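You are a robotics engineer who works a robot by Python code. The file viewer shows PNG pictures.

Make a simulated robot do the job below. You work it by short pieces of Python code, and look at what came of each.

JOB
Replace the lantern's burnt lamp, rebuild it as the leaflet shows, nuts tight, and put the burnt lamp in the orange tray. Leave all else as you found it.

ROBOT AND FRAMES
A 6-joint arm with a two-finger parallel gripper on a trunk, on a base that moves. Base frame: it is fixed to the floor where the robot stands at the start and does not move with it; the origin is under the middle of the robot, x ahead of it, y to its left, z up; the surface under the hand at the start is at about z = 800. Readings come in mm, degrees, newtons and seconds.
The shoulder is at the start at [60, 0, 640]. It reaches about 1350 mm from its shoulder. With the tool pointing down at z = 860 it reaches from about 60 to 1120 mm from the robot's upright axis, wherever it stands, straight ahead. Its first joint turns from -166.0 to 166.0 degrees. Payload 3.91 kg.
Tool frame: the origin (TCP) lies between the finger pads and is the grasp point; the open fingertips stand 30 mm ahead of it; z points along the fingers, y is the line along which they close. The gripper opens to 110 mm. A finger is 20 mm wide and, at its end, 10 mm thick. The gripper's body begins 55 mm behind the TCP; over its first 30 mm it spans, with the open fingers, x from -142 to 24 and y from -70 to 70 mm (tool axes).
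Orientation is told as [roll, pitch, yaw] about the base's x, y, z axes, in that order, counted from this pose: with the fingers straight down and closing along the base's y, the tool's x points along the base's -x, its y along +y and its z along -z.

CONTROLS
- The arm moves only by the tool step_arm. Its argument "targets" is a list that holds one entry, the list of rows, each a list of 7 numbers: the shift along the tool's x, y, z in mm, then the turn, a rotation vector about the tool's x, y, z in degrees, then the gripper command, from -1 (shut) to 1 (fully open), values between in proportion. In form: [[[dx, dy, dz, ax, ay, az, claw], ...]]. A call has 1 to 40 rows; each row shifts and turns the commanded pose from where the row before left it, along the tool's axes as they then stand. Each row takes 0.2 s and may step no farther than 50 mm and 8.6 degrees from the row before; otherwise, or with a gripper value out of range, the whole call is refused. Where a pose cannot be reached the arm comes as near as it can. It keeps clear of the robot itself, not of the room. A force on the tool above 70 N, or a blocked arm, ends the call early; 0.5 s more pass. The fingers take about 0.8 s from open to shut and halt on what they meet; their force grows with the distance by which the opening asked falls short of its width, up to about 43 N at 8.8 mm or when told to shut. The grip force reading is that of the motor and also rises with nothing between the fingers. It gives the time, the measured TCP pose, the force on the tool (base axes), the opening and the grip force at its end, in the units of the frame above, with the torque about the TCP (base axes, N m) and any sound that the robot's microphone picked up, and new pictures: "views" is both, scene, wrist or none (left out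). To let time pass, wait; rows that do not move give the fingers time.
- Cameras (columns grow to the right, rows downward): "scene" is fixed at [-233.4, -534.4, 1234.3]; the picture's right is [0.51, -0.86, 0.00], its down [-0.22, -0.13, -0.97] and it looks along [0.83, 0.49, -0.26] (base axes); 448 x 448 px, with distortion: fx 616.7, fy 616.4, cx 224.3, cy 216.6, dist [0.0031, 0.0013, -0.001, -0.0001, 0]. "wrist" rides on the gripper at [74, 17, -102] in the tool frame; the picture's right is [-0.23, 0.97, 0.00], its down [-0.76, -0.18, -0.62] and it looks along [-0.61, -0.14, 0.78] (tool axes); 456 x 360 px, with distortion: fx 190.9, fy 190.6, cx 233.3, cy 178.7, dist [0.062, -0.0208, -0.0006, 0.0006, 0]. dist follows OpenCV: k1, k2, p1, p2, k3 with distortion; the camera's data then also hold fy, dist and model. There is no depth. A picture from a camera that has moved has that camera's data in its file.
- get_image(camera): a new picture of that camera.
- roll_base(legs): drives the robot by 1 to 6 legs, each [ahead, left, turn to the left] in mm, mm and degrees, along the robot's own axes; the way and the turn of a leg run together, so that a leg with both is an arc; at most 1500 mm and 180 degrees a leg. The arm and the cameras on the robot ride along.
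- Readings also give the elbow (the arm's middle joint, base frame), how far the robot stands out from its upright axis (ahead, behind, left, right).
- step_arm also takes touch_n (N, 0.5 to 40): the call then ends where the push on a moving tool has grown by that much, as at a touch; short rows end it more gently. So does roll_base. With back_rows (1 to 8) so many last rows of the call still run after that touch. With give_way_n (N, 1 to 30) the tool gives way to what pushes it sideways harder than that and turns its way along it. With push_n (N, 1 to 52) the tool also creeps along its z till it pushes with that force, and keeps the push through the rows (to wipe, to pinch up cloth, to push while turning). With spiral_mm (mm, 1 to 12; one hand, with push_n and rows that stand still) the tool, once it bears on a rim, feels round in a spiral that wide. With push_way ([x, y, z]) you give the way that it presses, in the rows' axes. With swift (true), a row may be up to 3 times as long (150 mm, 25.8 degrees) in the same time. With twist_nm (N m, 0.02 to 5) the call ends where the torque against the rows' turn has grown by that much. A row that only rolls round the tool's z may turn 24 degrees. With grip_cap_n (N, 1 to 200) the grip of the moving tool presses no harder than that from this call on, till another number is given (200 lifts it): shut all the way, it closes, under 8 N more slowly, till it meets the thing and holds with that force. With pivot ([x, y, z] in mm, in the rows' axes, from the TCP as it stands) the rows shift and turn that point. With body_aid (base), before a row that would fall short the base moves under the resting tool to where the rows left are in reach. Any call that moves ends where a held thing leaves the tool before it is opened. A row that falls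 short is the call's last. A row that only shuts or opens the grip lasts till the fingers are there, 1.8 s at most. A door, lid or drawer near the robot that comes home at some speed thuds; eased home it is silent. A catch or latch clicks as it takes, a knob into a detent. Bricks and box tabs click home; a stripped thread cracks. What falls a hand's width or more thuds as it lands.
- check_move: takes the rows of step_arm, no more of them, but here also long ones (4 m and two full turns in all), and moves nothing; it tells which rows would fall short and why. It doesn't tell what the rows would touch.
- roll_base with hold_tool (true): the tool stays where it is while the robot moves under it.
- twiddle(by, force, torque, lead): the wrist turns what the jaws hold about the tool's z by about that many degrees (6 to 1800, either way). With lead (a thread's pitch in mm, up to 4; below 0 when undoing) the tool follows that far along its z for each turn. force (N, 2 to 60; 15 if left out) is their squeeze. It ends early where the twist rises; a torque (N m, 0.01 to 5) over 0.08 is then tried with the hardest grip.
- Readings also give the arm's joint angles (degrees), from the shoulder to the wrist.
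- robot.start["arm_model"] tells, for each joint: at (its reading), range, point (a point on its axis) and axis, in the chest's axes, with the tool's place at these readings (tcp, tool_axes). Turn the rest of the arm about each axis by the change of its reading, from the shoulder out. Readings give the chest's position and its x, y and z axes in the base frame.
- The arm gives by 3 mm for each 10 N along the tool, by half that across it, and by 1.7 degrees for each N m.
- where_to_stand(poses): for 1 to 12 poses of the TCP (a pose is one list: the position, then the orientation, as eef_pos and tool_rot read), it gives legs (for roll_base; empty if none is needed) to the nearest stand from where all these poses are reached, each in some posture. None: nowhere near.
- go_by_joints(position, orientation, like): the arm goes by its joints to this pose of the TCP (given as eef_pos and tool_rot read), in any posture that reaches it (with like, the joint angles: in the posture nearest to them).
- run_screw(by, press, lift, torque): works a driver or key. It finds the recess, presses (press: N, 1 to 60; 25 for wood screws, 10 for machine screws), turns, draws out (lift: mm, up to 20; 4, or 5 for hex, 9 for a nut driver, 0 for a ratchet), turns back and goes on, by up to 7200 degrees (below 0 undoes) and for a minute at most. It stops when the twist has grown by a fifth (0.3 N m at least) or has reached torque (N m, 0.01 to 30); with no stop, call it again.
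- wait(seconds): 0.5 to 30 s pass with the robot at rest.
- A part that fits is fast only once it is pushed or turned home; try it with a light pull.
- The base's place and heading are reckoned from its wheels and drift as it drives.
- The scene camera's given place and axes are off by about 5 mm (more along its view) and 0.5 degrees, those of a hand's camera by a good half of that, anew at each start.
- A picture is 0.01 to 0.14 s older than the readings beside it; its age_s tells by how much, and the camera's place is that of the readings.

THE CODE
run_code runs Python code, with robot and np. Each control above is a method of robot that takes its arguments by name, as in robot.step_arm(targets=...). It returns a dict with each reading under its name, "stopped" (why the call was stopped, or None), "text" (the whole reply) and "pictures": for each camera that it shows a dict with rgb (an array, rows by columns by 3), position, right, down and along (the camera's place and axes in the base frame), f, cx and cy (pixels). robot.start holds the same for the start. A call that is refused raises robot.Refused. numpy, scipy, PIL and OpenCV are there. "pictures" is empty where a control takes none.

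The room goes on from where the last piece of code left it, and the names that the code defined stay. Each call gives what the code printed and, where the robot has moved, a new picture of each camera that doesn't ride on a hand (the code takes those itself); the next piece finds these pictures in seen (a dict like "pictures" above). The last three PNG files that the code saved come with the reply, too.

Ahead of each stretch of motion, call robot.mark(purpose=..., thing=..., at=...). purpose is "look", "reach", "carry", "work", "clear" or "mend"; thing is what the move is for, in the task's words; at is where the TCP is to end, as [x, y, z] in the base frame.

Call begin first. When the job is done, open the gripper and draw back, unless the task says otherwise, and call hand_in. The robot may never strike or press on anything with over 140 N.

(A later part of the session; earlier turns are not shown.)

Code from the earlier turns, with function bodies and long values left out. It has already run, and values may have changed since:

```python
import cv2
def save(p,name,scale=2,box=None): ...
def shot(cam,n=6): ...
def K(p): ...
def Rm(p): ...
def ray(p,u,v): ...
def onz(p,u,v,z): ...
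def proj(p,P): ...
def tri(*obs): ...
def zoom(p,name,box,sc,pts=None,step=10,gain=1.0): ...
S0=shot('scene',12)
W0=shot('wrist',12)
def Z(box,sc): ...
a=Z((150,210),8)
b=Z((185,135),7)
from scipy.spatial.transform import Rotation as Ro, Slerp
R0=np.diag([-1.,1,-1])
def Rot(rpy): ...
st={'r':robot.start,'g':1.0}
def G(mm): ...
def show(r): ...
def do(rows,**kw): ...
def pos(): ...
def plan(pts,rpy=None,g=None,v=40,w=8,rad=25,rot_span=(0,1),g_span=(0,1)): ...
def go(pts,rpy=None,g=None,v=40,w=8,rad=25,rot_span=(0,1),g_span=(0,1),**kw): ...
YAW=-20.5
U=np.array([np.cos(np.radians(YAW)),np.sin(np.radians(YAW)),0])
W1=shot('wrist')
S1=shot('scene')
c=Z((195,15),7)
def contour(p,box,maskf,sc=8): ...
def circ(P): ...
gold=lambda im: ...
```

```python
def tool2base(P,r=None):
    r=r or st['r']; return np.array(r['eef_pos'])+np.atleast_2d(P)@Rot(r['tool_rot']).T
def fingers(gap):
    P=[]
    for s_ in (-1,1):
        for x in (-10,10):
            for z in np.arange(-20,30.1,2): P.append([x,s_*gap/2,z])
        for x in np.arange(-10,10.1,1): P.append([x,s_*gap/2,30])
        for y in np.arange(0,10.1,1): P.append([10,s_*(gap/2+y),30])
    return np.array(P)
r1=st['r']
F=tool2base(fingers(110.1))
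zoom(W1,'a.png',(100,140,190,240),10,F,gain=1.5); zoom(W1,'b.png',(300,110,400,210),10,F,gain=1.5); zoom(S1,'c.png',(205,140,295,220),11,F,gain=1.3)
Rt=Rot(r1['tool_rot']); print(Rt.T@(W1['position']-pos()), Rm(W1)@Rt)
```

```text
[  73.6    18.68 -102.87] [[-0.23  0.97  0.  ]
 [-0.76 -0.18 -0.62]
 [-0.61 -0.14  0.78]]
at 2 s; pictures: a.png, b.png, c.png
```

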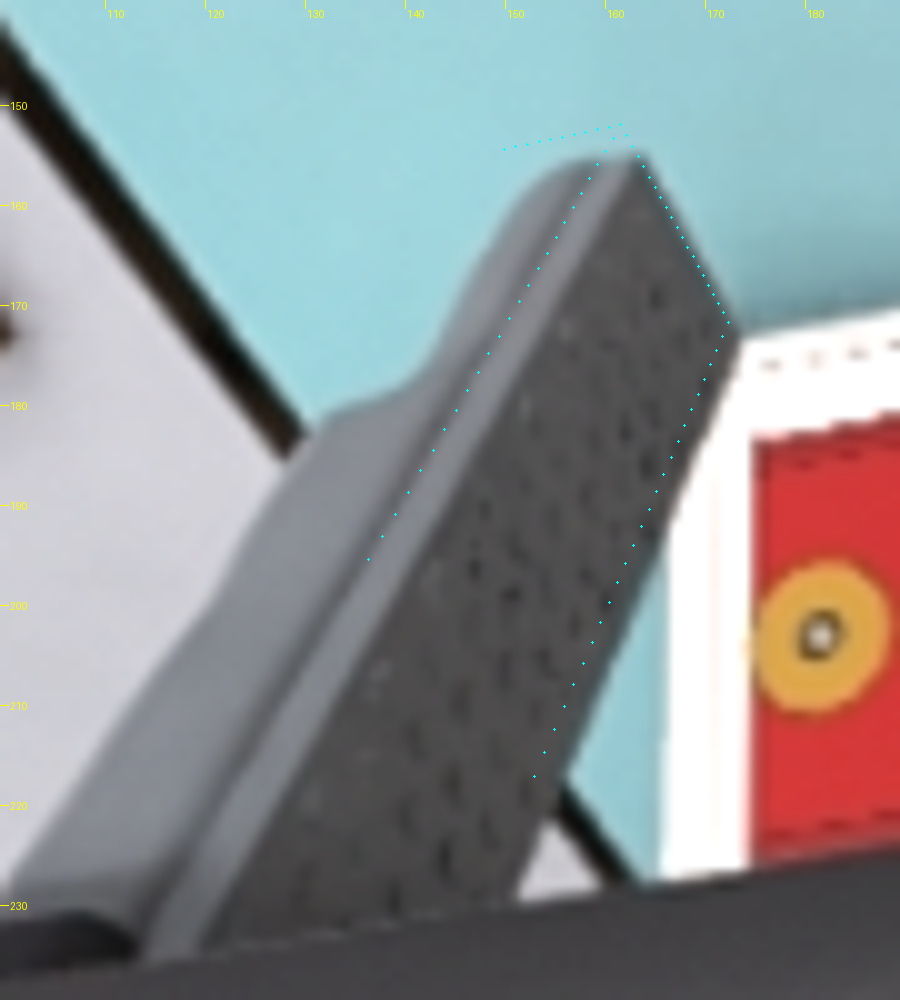

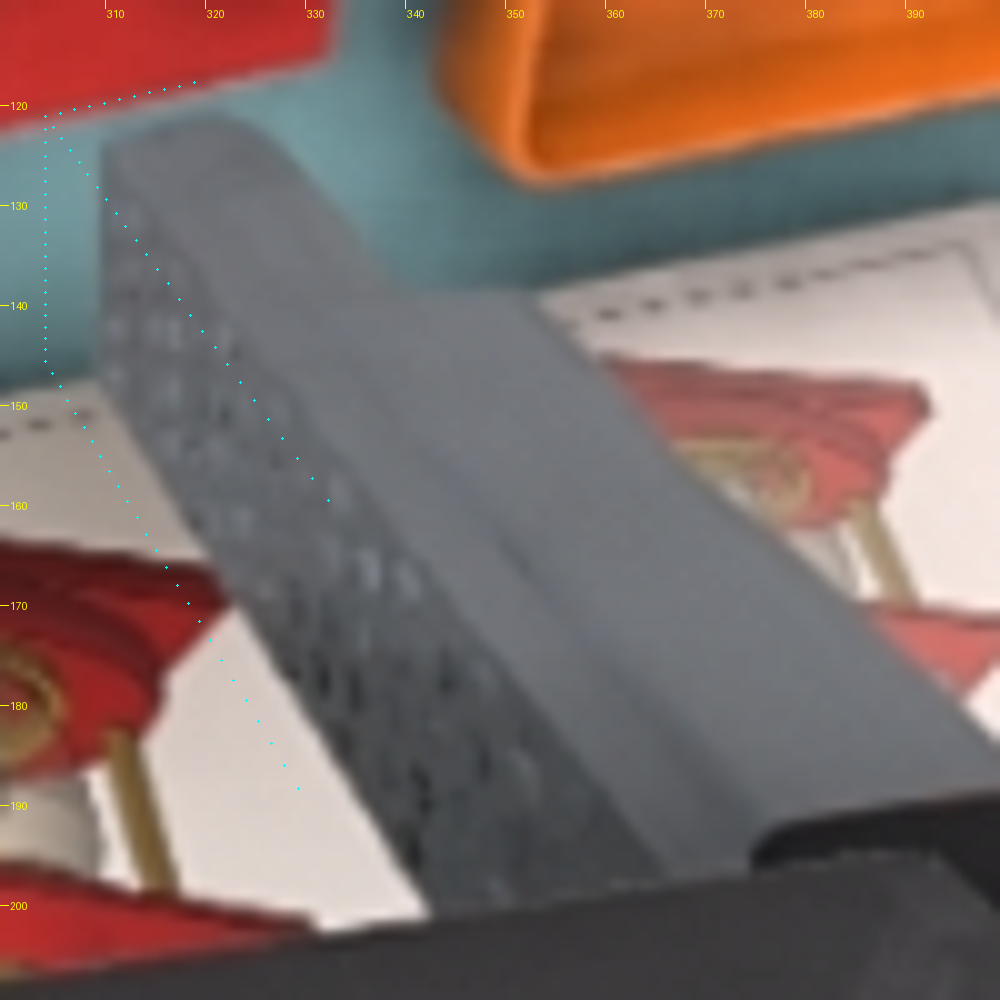

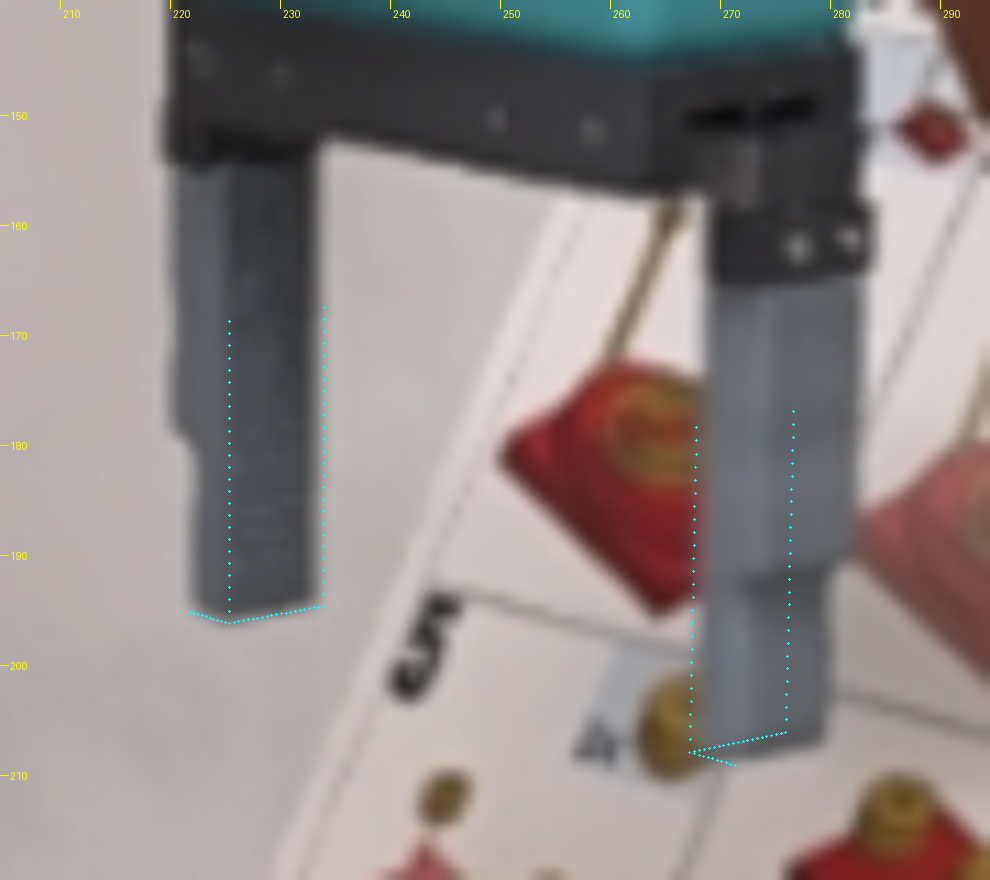

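```python
r=robot.wait(seconds=0.5); show(r); st['r']=r; r1=r
Wt=robot.get_image(camera='wrist')['pictures']['wrist']
Rt=Rot(r['tool_rot']); print(Wt['position'],Rt.T@(Wt['position']-pos())); 
np.set_printoptions(precision=4);print(Rm(Wt)@Rt, Rm(W0)@Rot(robot.start['tool_rot']));np.set_printoptions(precision=2)
print(robot.start['pictures'].keys())
F0=tool2base(fingers(110.1),robot.start)
zoom(S0,'c.png',(115,140,215,220),11,F0,gain=1.3)
```

```text
{'clock': 2.9, 'stopped': None, 'eef_pos': [687.3, -43.6, 1011.1], 'tool_rot': [0.0, 0.1, -20.4], 'contact_force': [-0.4, -0.6, 1.1], 'torque': [0.01, 0.01, -0.02], 'finger_gap': 110.1, 'gripper_force': 0.0} J [4.0, 2.9, 0.0, 93.0, 0.0, 83.9, 16.5]
  > mean force: [-0.32, 0.34, 0.01]
[ 625.    -0.5 1114.2] [  73.6    18.68 -102.97]
[[-0.2289  0.9735  0.0015]
 [-0.7617 -0.1782 -0.623 ]
 [-0.6062 -0.1438  0.7822]] [[-0.2266  0.974   0.0005]
 [-0.7613 -0.1768 -0.6237]
 [-0.6075 -0.1418  0.7816]]
dict_keys(['scene', 'wrist'])
at 3 s; pictures: scene, c.png
```

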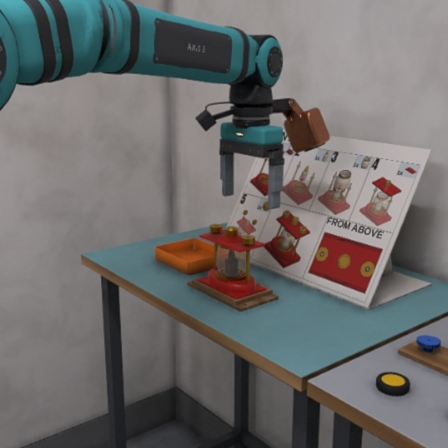

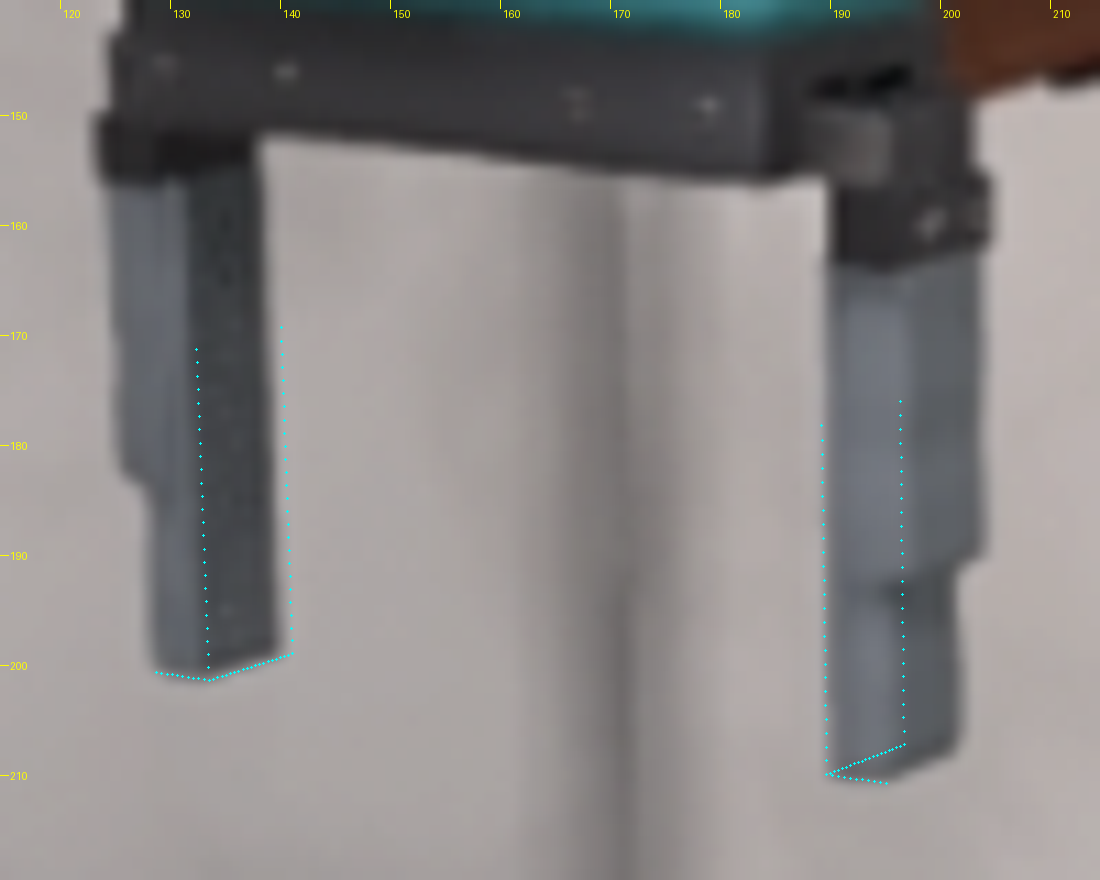

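```python
go([[685.5,-41.4,954]],[0,0,YAW],g=G(37))
r2=st['r'];W2=shot('wrist');S2=shot('scene'); F=tool2base(fingers(r2['finger_gap']))
save(W2,'w.png',2.5); zoom(W2,'a.png',(180,100,300,200),9,F,gain=1.5); zoom(S2,'c.png',(195,180,285,270),11,F,gain=1.3)
Rt=Rot(r2['tool_rot']); print(W2['position'],Rt.T@(W2['position']-pos()))
```

```text
{'clock': 3.9, 'stopped': None, 'eef_pos': [683.6, -39.7, 954.6], 'tool_rot': [0.0, -0.4, -20.5], 'contact_force': [-0.2, 0.2, -0.5], 'torque': [0.0, -0.02, -0.01], 'finger_gap': 36.7, 'gripper_force': 0.0} J [3.6, 2.8, 0.0, 99.1, -0.1, 77.5, 16.8]
  > joints allow a turn about the tool's z of: [150.0, -190.0]
[ 619.7    3.3 1056.8] [  74.2    17.9  -102.72]
at 4 s; pictures: scene, w.png, a.png, c.png
```

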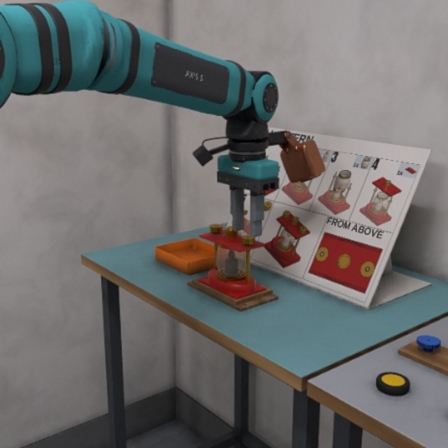

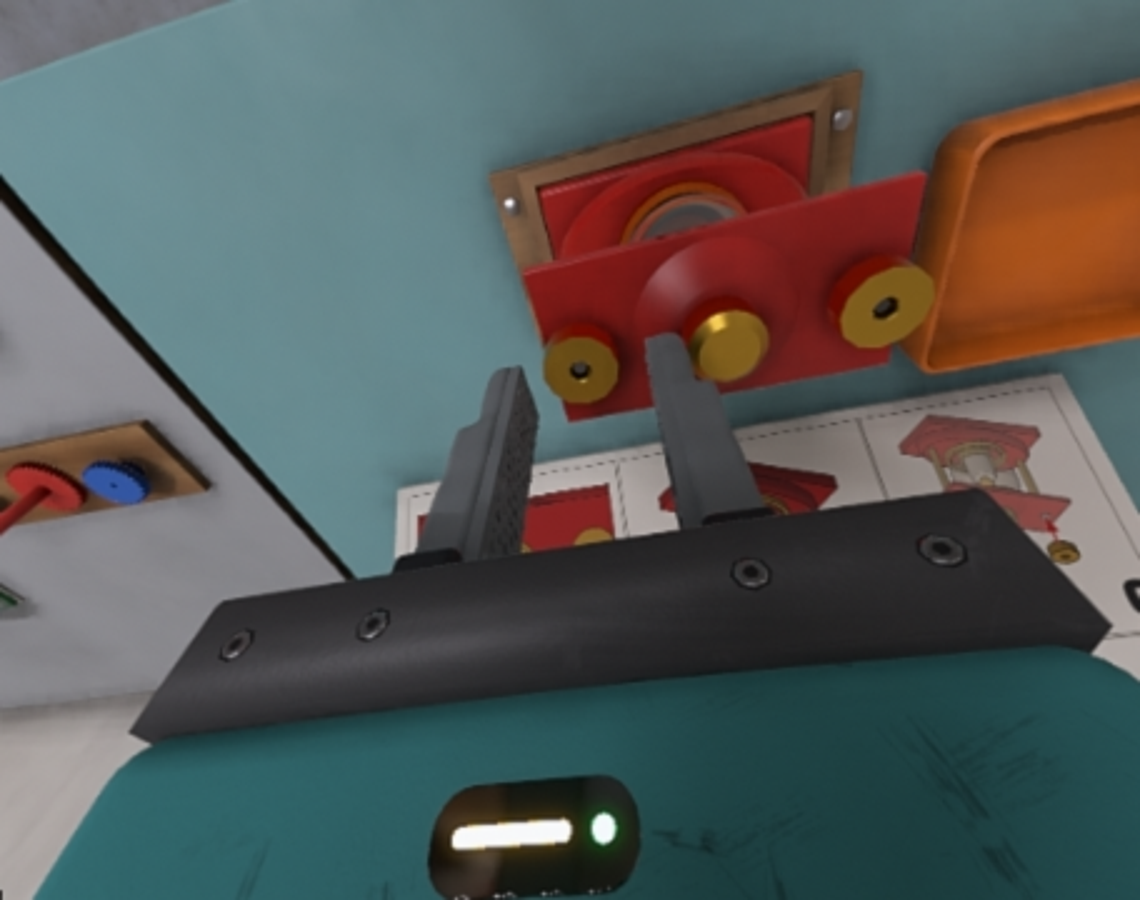

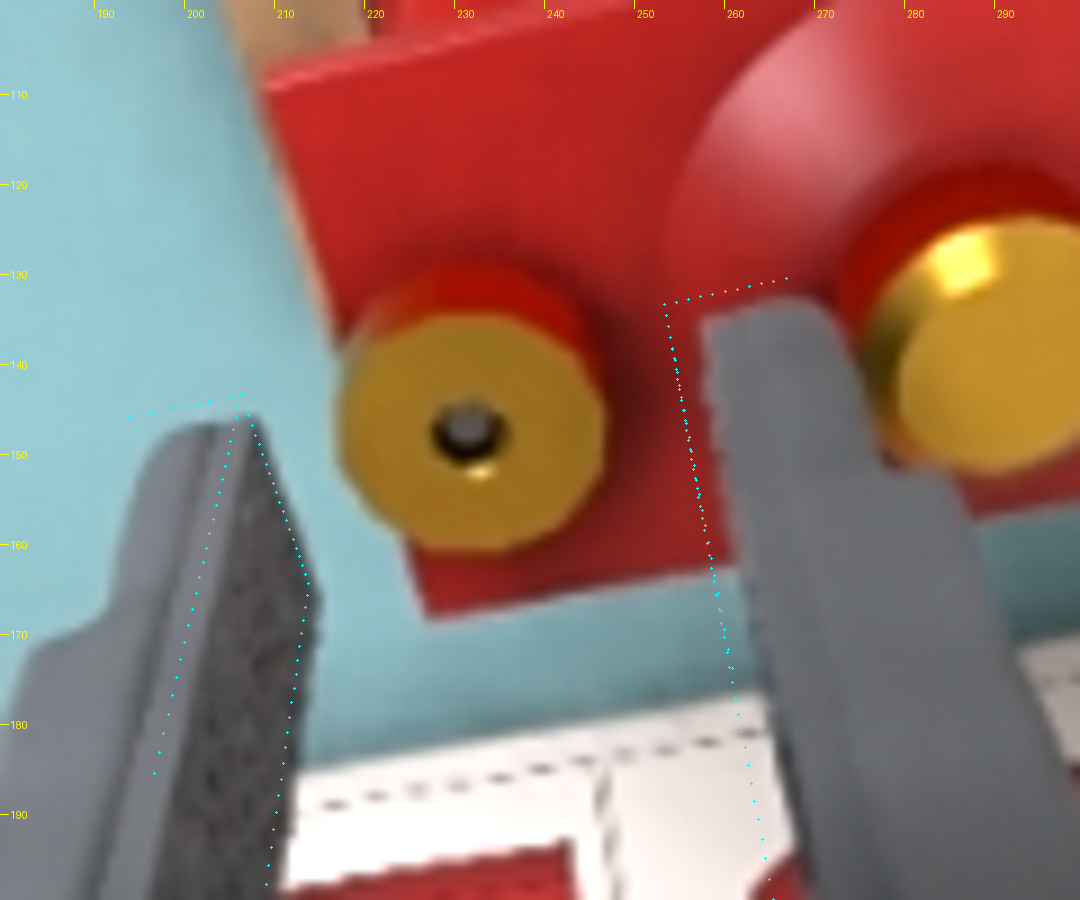

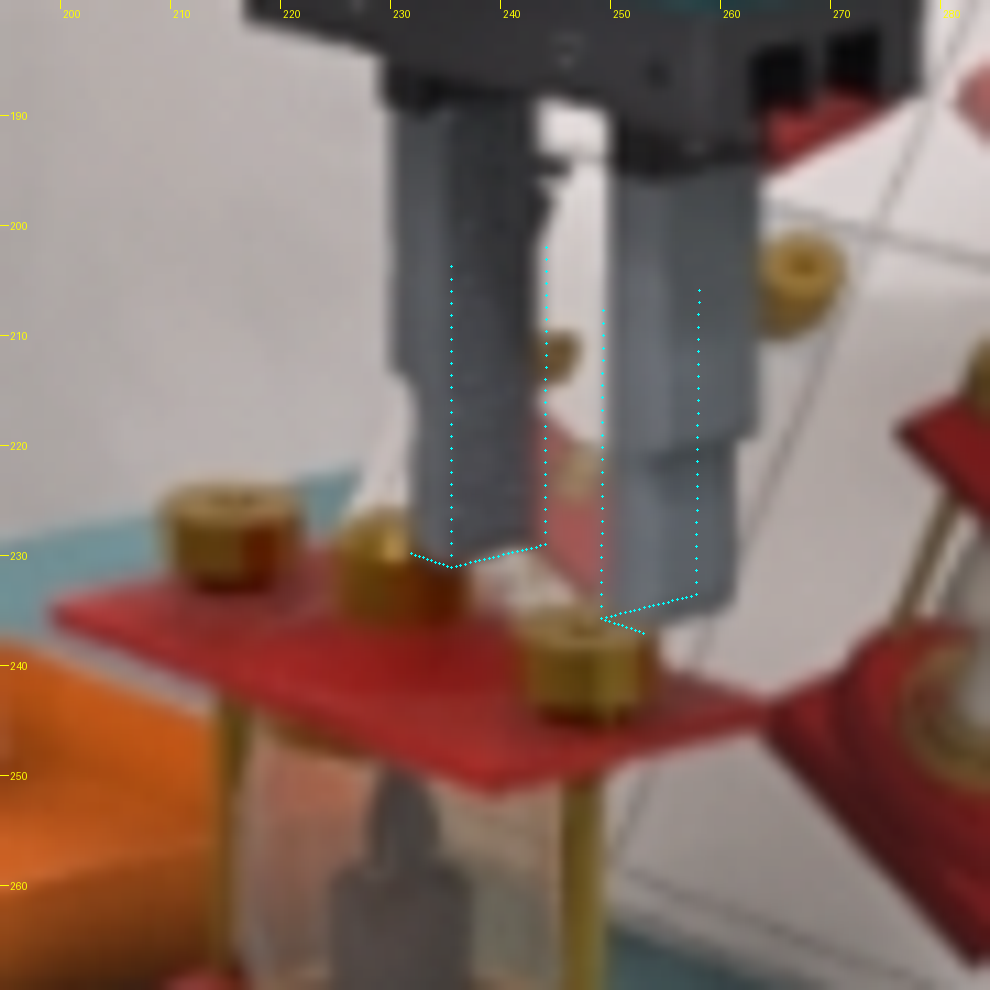

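```python
zoom(W2,'a.png',(185,20,385,180),6,gain=1.5)
zoom(W2,'b.png',(80,195,400,285),4,gain=2,step=20)
for n,box,z in [('R',(212,128,252,166),917.3),('L',(328,98,380,145),917.3)]:
    cc=contour(W2,box,gold); print(n,circ([onz(W2,u,v,z) for u,v in cc[::5]]))
```

```text
R (array([685.68, -41.58]), np.float64(12.16), np.float64(0.28))
L (array([724.58,  50.04]), np.float64(16.66), np.float64(3.98))
at 4 s; pictures: a.png, b.png
```

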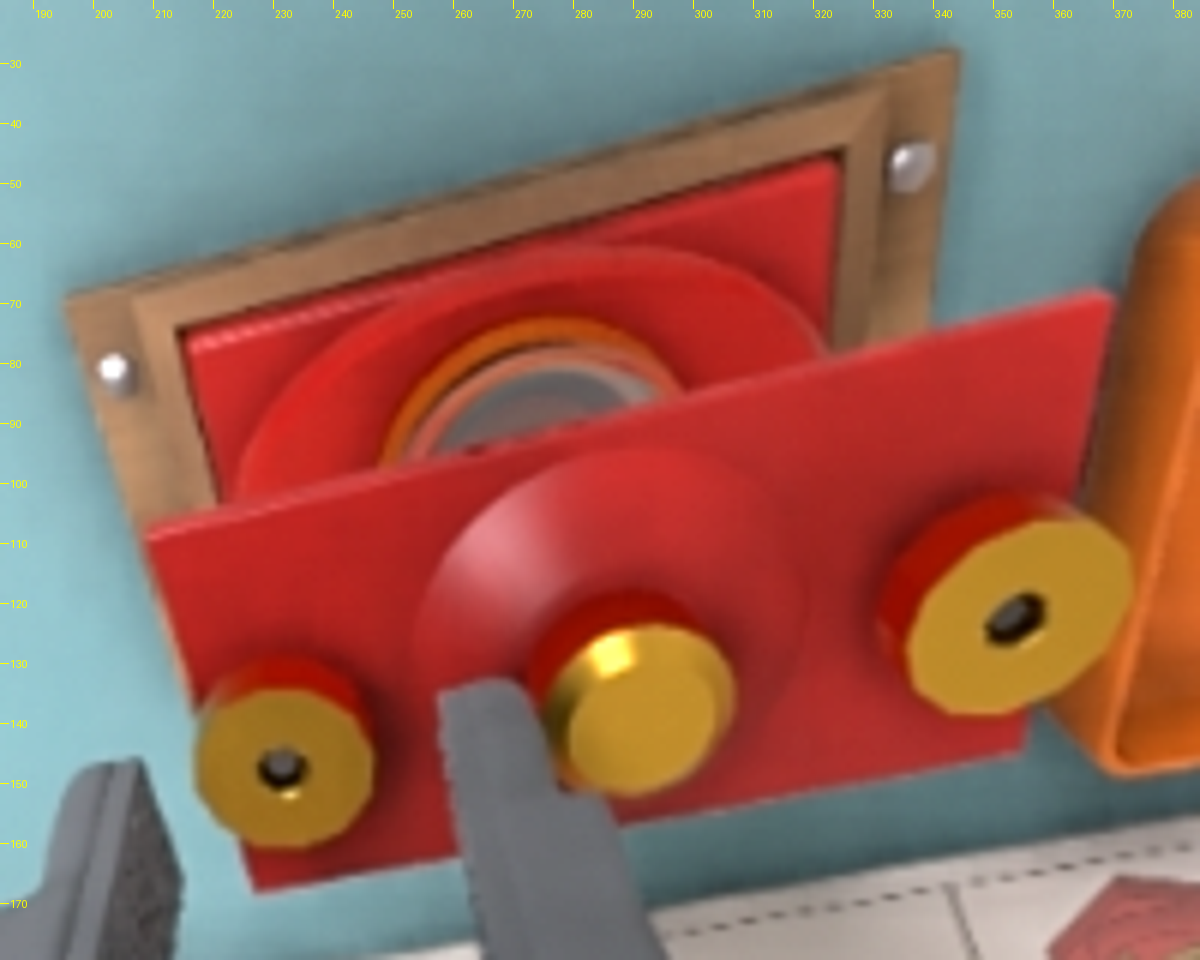

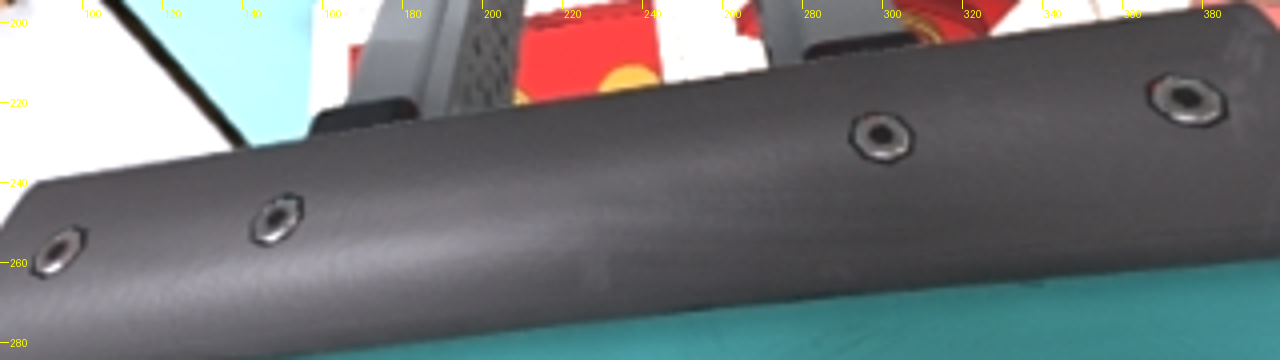

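```python
from scipy.optimize import least_squares
mounts=[]
def addmount(W,r):
    Rt=Rot(r['tool_rot']); mounts.append((Rt.T@(W['position']-np.array(r['eef_pos'])),Rm(W)@Rt))
for W_,r_ in [(W0,robot.start),(W1,r1),(W2,r2)]: addmount(W_,r_)
print([m[0] for m in mounts])
Mp=np.array([73.7,17.4,-102.4]); MR=Ro.from_matrix(np.mean([m[1] for m in mounts],0)).as_matrix()
def corr(p,x):
    q=dict(p);R=Rm(p); q['position']=np.array(p['position'])+R.T@x[:3]; R2=Ro.from_rotvec(np.radians(x[3:6])).as_matrix()@R
    q['right'],q['down'],q['along']=R2; return q
TC0=dict(W0);TC0['position']=Mp;TC0['right'],TC0['down'],TC0['along']=MR
d=Z((185,20),6); e=Z((80,195),4)
views={'S':S0,'W0':W0,'W1':W1,'W2':W2}
obs={'nutR':{'S':a(787,213),'W0':b(151,518),'W1':c(270,709),'W2':d(284,770)},
'nutL':{'S':a(528,122),'W1':c(938,553),'W2':d(1017,620)},
'knob':{'S':a(654,145),'W1':c(597,652),'W2':d(645,729)},
'roofNR':{'S':a(716,326),'W0':b(113,369),'W1':c(146,488),'W2':d(145,539)},
'roofNL':{'S':a(397,204),'W0':b(616,414),'W1':c(1015,252),'W2':d(1116,297)},
'roofFR':{'S':a(918,272),'W1':c(242,861),'W2':d(254,894)},
'roofFL':{'W1':c(968,706),'W2':d(1024,750)},
'boardNR':{'S':a(731,799),'W0':b(82,80),'W1':c(54,302),'W2':d(64,301)},
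'boardNL':{'S':a(298,586),'W0':b(652,148),'W1':c(923,52),'W2':d(961,49)},
'scrNR':{'S':a(757,760),'W0':b(103,131),'W1':c(103,376),'W2':d(116,372)},
'scrNL':{'W0':b(618,197),'W1':c(880,165),'W2':d(912,165)},
'inNR':{'W1':c(163,329),'W2':d(175,330)},'inNL':{'W1':c(815,146),'W2':d(845,146)},
'leafL':{'W1':(1003/2.5-.5,326/2.5-.5),'W2':(1061/2.5-.5,374/2.5-.5)},
'blue':{'S':(428.2,339.7),'W0':(46,183.2),'W1':(67.9,171),'W2':(45,193.5)}}
fing=[(110.1,-1,1,(163.6,154.6)),(110.1,-1,-1,(173.6,172.7)),(110.1,1,1,(309.4,124.0)),(110.1,1,-1,(309.2,148.6)),
(36.7,-1,1,(207.8,145.4)),(36.7,-1,-1,(215.3,166.0)),(36.7,1,1,(257.3,135.0))]
bs=[(-1,0,e(59,251)),(-1,1,e(276,219)),(1,1,e(882,136)),(1,0,e(1188,100))]
def BA():
    names=list(obs); wv=[k for k in views if k!='S']
    X0=np.array([tri(*[(views[k],*uv) for k,uv in obs[n].items()])[0] for n in names])
    def unpack(x): return x[:6],x[6:12],x[12:19],x[19:19+6*len(wv)].reshape(-1,6),x[19+6*len(wv):].reshape(-1,3)
    def res(x):
        m,s,fp,pv,X=unpack(x); R=[m[:3]/2.5,m[3:]/.3,s[:3]/5,s[3:]/.5,[(fp[0]-9.5)/.7,fp[1]/1,(fp[2]-30)/.3,(fp[3]-22)/3,(fp[4]+65)/5],(pv/[.3,.3,.3,.06,.06,.06]).ravel()]
        cams={'S':corr(S0,s)}; cams.update({k:corr(views[k],m+pv[i]) for i,k in enumerate(wv)})
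        for n,P in zip(names,X):
            for k,uv in obs[n].items(): R.append((proj(cams[k],P)[0]-uv)/.35)
        T=corr(TC0,m)
        for gap,sy,sx,uv in fing: R.append((proj(T,[sx*fp[0],sy*(gap/2+fp[1]),fp[2]])[0]-uv)/.3)
        for sy,i,uv in bs: R.append((proj(T,[fp[3],sy*fp[5+i],fp[4]])[0]-uv)/.4)
        return np.concatenate([np.ravel(q) for q in R])
    x0=np.r_[np.zeros(12),9.5,0,30,22,-65,48,25,np.zeros(6*len(wv)),X0.ravel()]
    so=least_squares(res,x0,loss='soft_l1'); m,s,fp,pv,X=unpack(so.x)
    print('cost',so.cost,len(so.fun),'mount',m,'scene',s,'fp',fp); print('sd',np.sqrt(np.diag(np.linalg.inv(so.jac.T@so.jac)))[:19])
    for n,P in zip(names,X): print(n,P)
    return m,s,fp,dict(zip(names,X))
mc,sc_,fp,PT=BA()
TC=corr(TC0,mc); print(TC['position'])
def truetool(W):
    R=Rm(W).T@MR; return np.array(W['position'])-R@Mp,R
tp,tR=truetool(W2); print(tp,'nut in tool',tR.T@(PT['nutR']-tp))
```

```text
[array([  72.58,   17.4 , -102.77]), array([  73.56,   18.59, -102.97]), array([  74.2 ,   17.9 , -102.72])]
cost 20.004423170961104 153 mount [-0.96 -2.32  0.75  0.15  0.17  0.16] scene [-1.14 -2.1   2.01  0.05 -0.02  0.02] fp [  9.78   0.72  29.98  22.73 -63.56  46.47  25.52]
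sd [0.43 0.55 0.81 0.19 0.15 0.09 4.18 4.42 4.29 0.24 0.21 0.2  0.16 0.22
 0.3  0.82 0.81 0.64 0.38]
nutR [682.54 -41.34 919.2 ]
nutL [714.33  43.71 919.7 ]
knob [699.61   1.43 924.69]
roofNR [651.65 -42.42 902.47]
roofNL [692.14  65.98 902.28]
roofFR [706.37 -63.18 903.14]
roofFL [748.69  45.55 901.33]
boardNR [629.84 -57.58 803.79]
boardNL [685.88  91.22 804.57]
scrNR [644.29 -56.31 807.24]
scrNL [696.07  79.1  809.56]
inNR [643.83 -40.52 816.75]
inNL [687.43  70.98 807.36]
leafL [893.5  150.69 803.91]
blue [ 633.69 -370.66  824.12]
[  75.24   16.77 -100.37]
[683.36 -38.86 954.88] nut in tool [ 0.13 -2.64 35.68]
at 4 s; pictures: none, as the robot has not moved
```

```python
sf=[(W0,robot.start,(-.35,-.1)),(W1,r1,(-.2,-.2)),(W2,r2,(-.1,-.2))]
def BA():
    names=list(obs); wv=[k for k in views if k!='S']
    X0=np.array([tri(*[(views[k],*uv) for k,uv in obs[n].items()])[0] for n in names])
    def unpack(x): return x[:6],x[6:12],x[12:19],x[19:19+6*len(wv)].reshape(-1,6),x[19+6*len(wv):].reshape(-1,3)
    SF=[]
    for W_,r_,o in sf:
        tp,tR=truetool(W_); SF.append((tp+tR@[0,0,30],proj(S0,tool2base([0,0,30],r_))[0]+o))
    def res(x):
        m,s,fp,pv,X=unpack(x); R=[m[:3]/2,m[3:]/.25,s[:3]/4,s[3:]/.4,[(fp[0]-9.5)/.7,fp[1]/1,(fp[2]-30)/.3,(fp[3]-22)/3,(fp[4]+65)/5],(pv/[.4,.4,.4,.08,.08,.08]).ravel()]
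        cams={'S':corr(S0,s)}; cams.update({k:corr(views[k],m+pv[i]) for i,k in enumerate(wv)})
        for n,P in zip(names,X):
            for k,uv in obs[n].items(): R.append((proj(cams[k],P)[0]-uv)/.35)
        for P,uv in SF: R.append((proj(cams['S'],P)[0]-uv)/.35)
        T=corr(TC0,m)
        for gap,sy,sx,uv in fing: R.append((proj(T,[sx*fp[0],sy*(gap/2+fp[1]),fp[2]])[0]-uv)/.3)
        for sy,i,uv in bs: R.append((proj(T,[fp[3],sy*fp[5+i],fp[4]])[0]-uv)/.4)
        return np.concatenate([np.ravel(q) for q in R])
    x0=np.r_[np.zeros(12),9.5,0,30,22,-65,48,25,np.zeros(6*len(wv)),X0.ravel()]
    so=least_squares(res,x0,loss='soft_l1'); m,s,fp,pv,X=unpack(so.x)
    print('cost',so.cost,len(so.fun),'mount',m,'scene',s,'fp',fp); print(pv)
    for n,P in zip(names,X): print(n,P)
    return m,s,fp,dict(zip(names,X))
mc,sc_,fp,PT=BA()
TC=corr(TC0,mc); print(TC['position'])
tp,tR=truetool(W2); nt=tR.T@(PT['nutR']-tp); print(tp,'nut in tool',nt)
cc=contour(W2,(212,128,252,166),gold); print(circ([onz(TC,u,v,nt[2]) for u,v in cc[::5]]))
W2c=corr(W2,mc)
print('dome',circ([onz(W2c,*d(*q),901.7) for q in [(412,650),(440,560),(520,483),(650,447),(760,490),(806,590)]]))
print('knob foot',[circ([onz(W2c,*d(*q),z) for q in [(530,680),(560,620),(640,588),(700,625)]]) for z in (905,908,911)])
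```

```text
cost 22.01067672667799 159 mount [-0.95 -2.34  1.21  0.13  0.17  0.15] scene [ 2.   -1.9   2.87  0.08  0.12 -0.05] fp [  9.74   0.62  30.    22.64 -63.29  46.32  25.43]
[[-0.09 -0.04 -0.16 -0.02  0.04 -0.08]
 [-0.   -0.06  0.23  0.01 -0.06  0.02]
 [ 0.05  0.12  0.06  0.03  0.02  0.01]]
nutR [682.98 -41.65 918.31]
nutL [714.92  43.65 918.77]
knob [700.17   1.24 923.73]
roofNR [651.99 -42.7  901.62]
roofNL [692.6   65.95 901.44]
roofFR [706.86 -63.54 902.22]
roofFL [749.08  45.4  900.73]
boardNR [630.09 -57.82 802.97]
boardNL [686.25  91.18 803.74]
scrNR [644.57 -56.56 806.39]
scrNL [696.43  79.03 808.8 ]
inNR [644.14 -40.77 815.77]
inNL [687.81  70.93 806.49]
leafL [894.2  150.73 803.03]
blue [ 633.83 -371.08  823.41]
[  74.96   16.72 -100.  ]
[683.36 -38.86 954.88] nut in tool [-0.38 -2.77 36.57]
(array([-0.03, -2.58]), np.float64(11.86), np.float64(0.26))
dome (array([699.44,   0.93]), np.float64(26.81), np.float64(0.14))
knob foot [(array([701.79,   1.38]), np.float64(11.92), np.float64(0.04)), (array([700.11,   1.41]), np.float64(11.68), np.float64(0.04)), (array([698.44,   1.45]), np.float64(11.44), np.float64(0.04))]
at 4 s; pictures: none, as the robot has not moved
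```

```python
SC=corr(S0,sc_)
def look(n=4):
    W=shot('wrist',n); tp,tR=truetool(W); Wc=corr(W,mc); Wc['tp']=tp;Wc['tR']=tR;Wc['raw']=W; st['tp']=tp; st['tp_clock']=st['r']['clock']; addmount(W,st['r'])
    print('tool by cam',tp,'read',pos0()); return Wc
def pos0(): return np.array(st['r']['eef_pos'],float)
def pos():
    if st.get('tp_clock')!=st['r']['clock']:
        W=robot.get_image(camera='wrist')['pictures']['wrist']; st['tp']=truetool(W)[0]; st['tp_clock']=st['r']['clock']
    return st['tp'].copy()
def scene(n=6): return corr(shot('scene',n),sc_)
def ring(c_,r_,z,n=36): return [[c_[0]+r_*np.cos(t),c_[1]+r_*np.sin(t),z] for t in np.linspace(0,2*np.pi,n,endpoint=False)]
NR=np.array([682.85,-41.5]);NL=np.array([715.1,43.8])
go([[*NR,938]],[0,0,YAW],g=G(33),v=8)
W3=look(); cc=contour(W3,(212,140,265,190),gold); print(circ([onz(W3,u,v,918.4) for u,v in cc[::5]]))
zoom(W3,'a.png',(180,110,300,210),9,np.r_[ring(W3['tp'],12,918.4)],gain=1.5)
```

```text
{'clock': 5.0, 'stopped': None, 'eef_pos': [684.7, -43.0, 938.1], 'tool_rot': [0.0, -0.1, -20.5], 'contact_force': [0.2, -0.2, 2.5], 'torque': [0.04, -0.01, -0.02], 'finger_gap': 33.8, 'gripper_force': 0.4} J [3.8, 3.2, 0.0, 100.4, 0.0, 76.2, 16.7]
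  > joints allow a turn about the tool's z of: [150.0, -190.0]
tool by cam [684.18 -42.03 937.72] read [684.7 -43.  938.1]
(array([683.19, -42.9 ]), np.float64(11.78), np.float64(0.28))
at 5 s; pictures: scene, a.png
```

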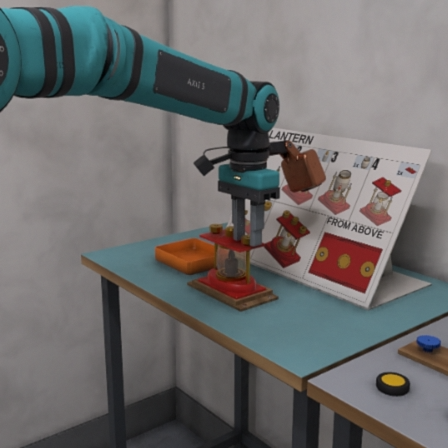

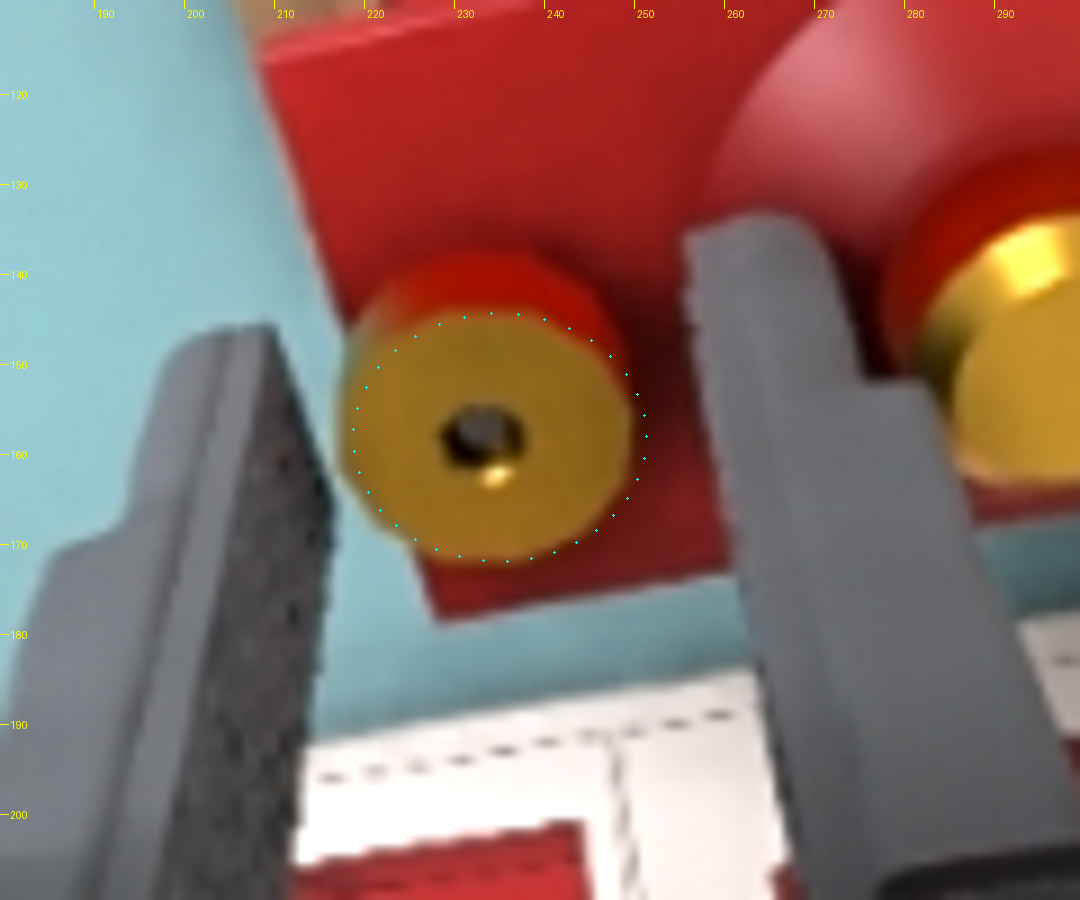

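```python
def wait(s=.5):
    r=robot.wait(seconds=s); st['r']=r; show(r); return r
wait()
S3=scene(); zoom(S3,'c.png',(195,200,285,270),12,tool2base(fingers(33.8)),gain=1.6)
```

```text
{'clock': 5.5, 'stopped': None, 'eef_pos': [684.7, -43.1, 938.1], 'tool_rot': [0.1, -0.2, -20.5], 'contact_force': [-0.3, 0.9, 3.1], 'torque': [0.11, -0.05, 0.02], 'finger_gap': 33.8, 'gripper_force': 0.8} J [3.9, 3.1, 0.0, 100.5, 0.1, 76.1, 16.6]
  > mean force: [0.32, 0.21, 3.39]
at 6 s; pictures: scene, c.png
```

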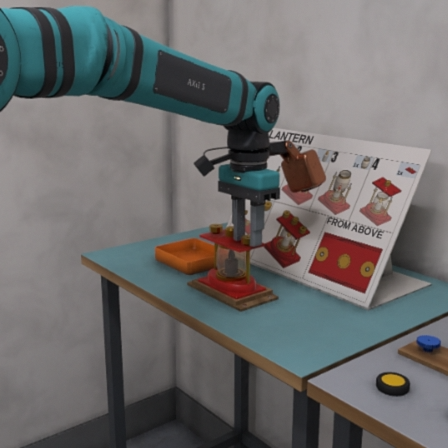

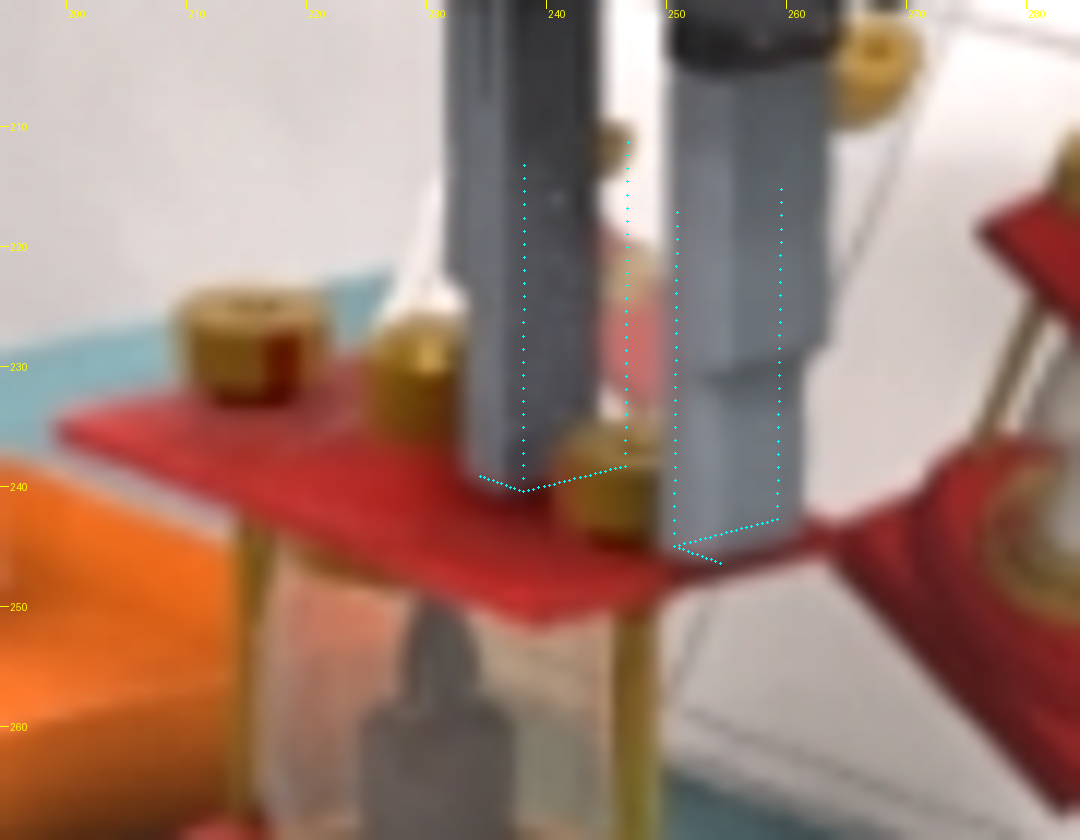

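```python
def rel(dv,g=None,n=1,still=0,**kw):
    R=Rot(st['r']['tool_rot']); g=st['g'] if g is None else g
    return do([[*(R.T@np.array(dv,float)/n),0,0,0,g]]*n+[[0,0,0,0,0,0,g]]*still,**kw)
def tw(**kw):
    r=robot.twiddle(**kw); st['r']=r; show(r); st['g']=G(r['finger_gap']); return r
rel([-.9,-.8,2.3],still=2)
robot.mark(purpose='work',thing='right nut',at=[683,-42,942])
r=tw(by=-360,force=20,torque=0.8,lead=-1.5)
W4=look(); S4=scene()
zoom(S4,'c.png',(195,200,285,270),12,gain=1.6); save(W4,'w.png',2.5)
```

```text
{'clock': 6.4, 'stopped': None, 'eef_pos': [683.5, -43.2, 939.3], 'tool_rot': [0.0, -0.2, -20.5], 'contact_force': [-0.1, -0.6, 0.9], 'torque': [0.01, 0.03, 0.01], 'finger_gap': 33.7, 'gripper_force': 0.1} J [3.8, 3.1, 0.0, 100.4, 0.0, 76.3, 16.6]
  > mean force: [0.11, 0.34, 0.13]
  > joints allow a turn about the tool's z of: [150.0, -190.0]
{'clock': 34.0, 'stopped': None, 'eef_pos': [682.6, -43.9, 941.7], 'tool_rot': [-0.1, 0.3, -20.7], 'contact_force': [-0.3, 0.5, 0.1], 'torque': [0.02, 0.01, -0.04], 'finger_gap': 37.8, 'gripper_force': 0.0} J [3.9, 3.1, 0.0, 100.1, 0.0, 76.9, 16.7]
  > mean force: [0.41, -0.21, -0.66]
  > fingers rolled: -360.0
  > strokes: 4
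tool by cam [683.83 -42.45 941.99] read [682.6 -43.9 941.7]
at 34 s; pictures: scene, c.png, w.png
```

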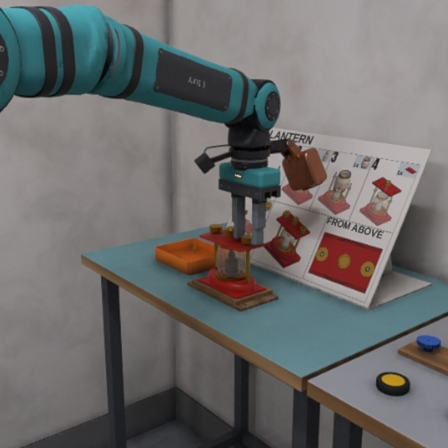

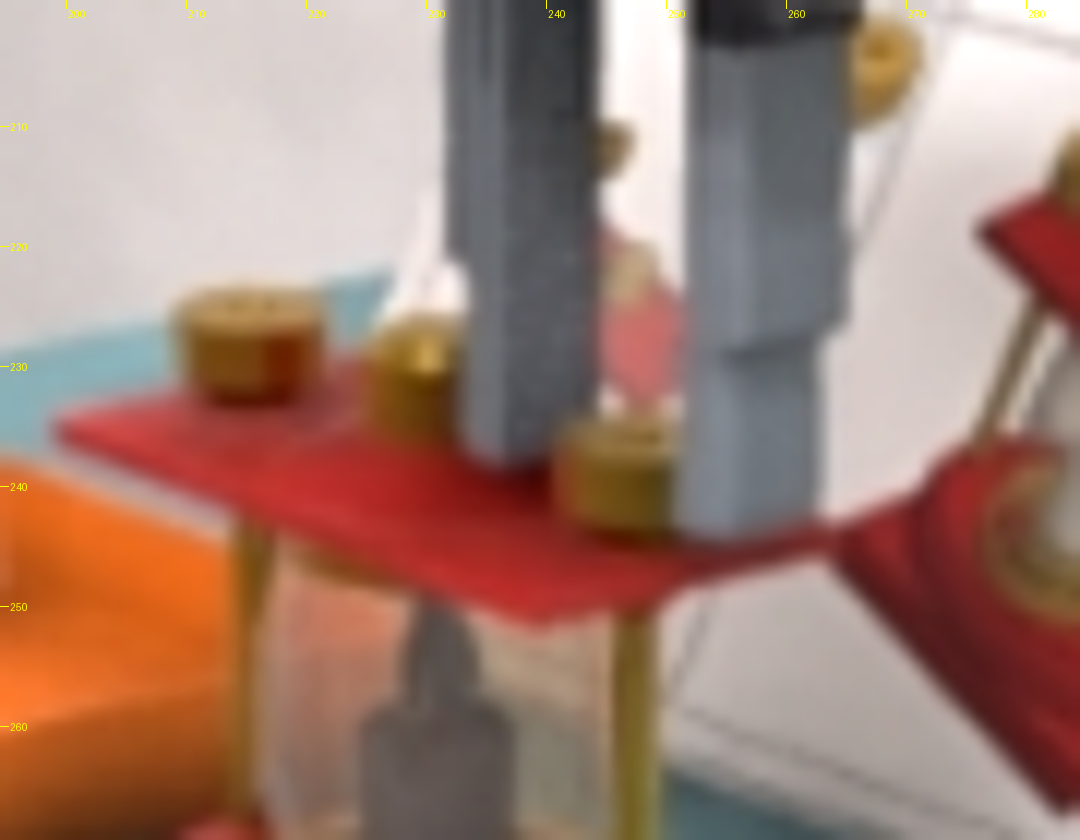

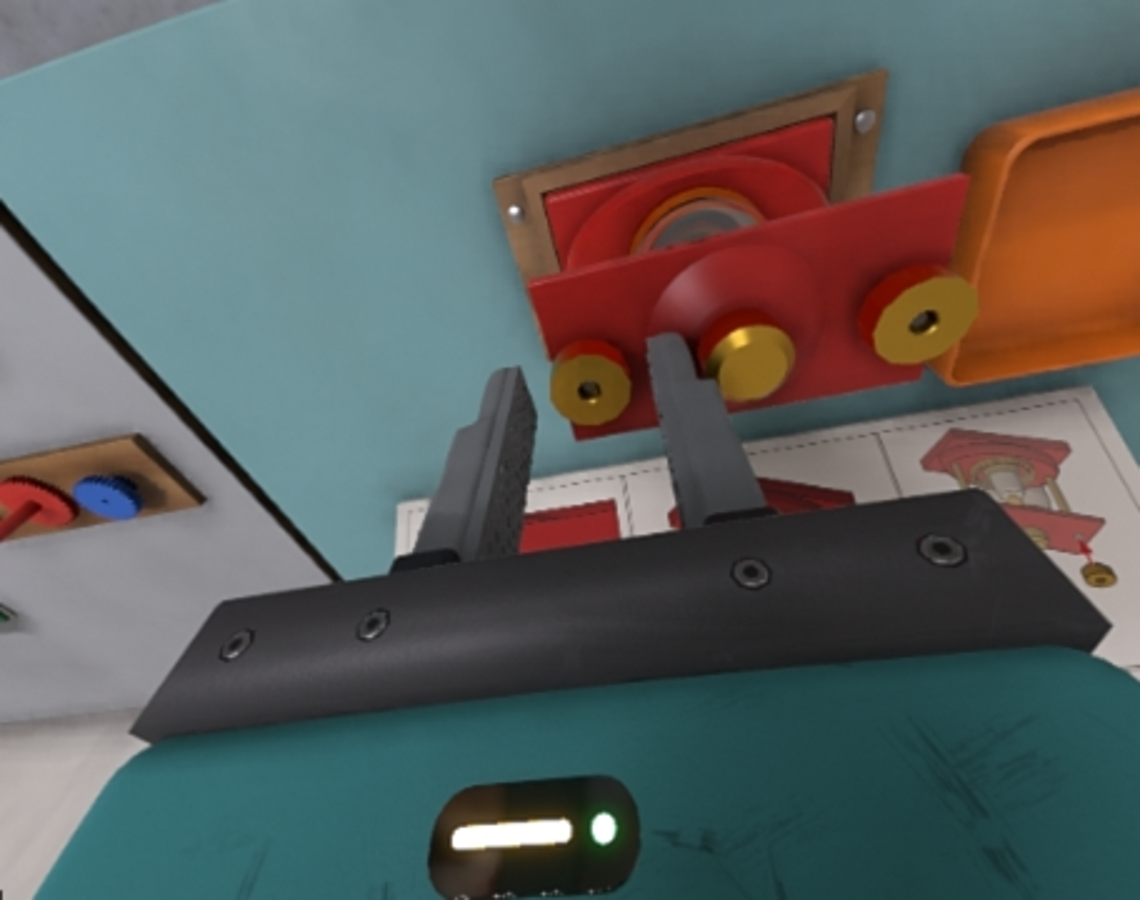

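```python
def prof(S,u0,u1,v0,v1): 
    im=S['rgb'][v0:v1,u0:u1].astype(float); return (im[...,1]).mean(1)
for S_ in (S0,S3,S4): print(prof(S_,243,248,238,249), prof(S_,212,217,229,236))
def nutfit(W,box,z,maskf=gold):
    cc=contour(W,box,maskf); return circ([onz(W,u,v,z) for u,v in cc[::5]])
def nut_tool(W,box,R=11.82):
    cc=contour(W,box,gold)[::5]; z=20
    for _ in range(3):
        c_,r_,sd=circ([onz(TC,u,v,z) for u,v in cc]); z=(z-TC['position'][2])*R/r_+TC['position'][2]
    return np.r_[c_,z],sd
print(nut_tool(W2,(212,128,252,166)),nut_tool(W3,(212,140,265,190)),nut_tool(W4,(212,135,265,190)))
for z in (918.4,919.4,920.4): print(nutfit(W4,(212,135,265,190),z))
zoom(W4,'a.png',(180,110,300,210),9,np.r_[ring(W4['tp'],12,919.4)],gain=1.5)
```

```text
[81.8 58.6 51.  51.  50.8 48.  30.  21.8 33.  34.8 34.8] [44.6 45.2 43.4 30.  18.8 33.4 37.8]
[63.8 49.6 45.  45.4 45.  41.8 25.4 15.2 21.  22.2 26. ] [44.2 44.4 42.6 29.4 18.8 32.8 37.2]
[55.4 48.  47.  48.  46.8 37.8 20.2 18.2 24.4 24.6 27.8] [41.2 41.6 40.2 28.2 18.  32.6 37.6]
(array([ 0.22, -2.52, 36.12]), np.float64(0.25)) (array([ 0.37, -1.23, 19.8 ]), np.float64(0.28)) (array([ 1.65,  0.65, 20.51]), np.float64(0.28))
(array([683.99, -42.26]), np.float64(12.1), np.float64(0.28))
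(array([683.47, -41.92]), np.float64(12.01), np.float64(0.27))
(array([682.96, -41.59]), np.float64(11.91), np.float64(0.27))
at 34 s; pictures: a.png
```

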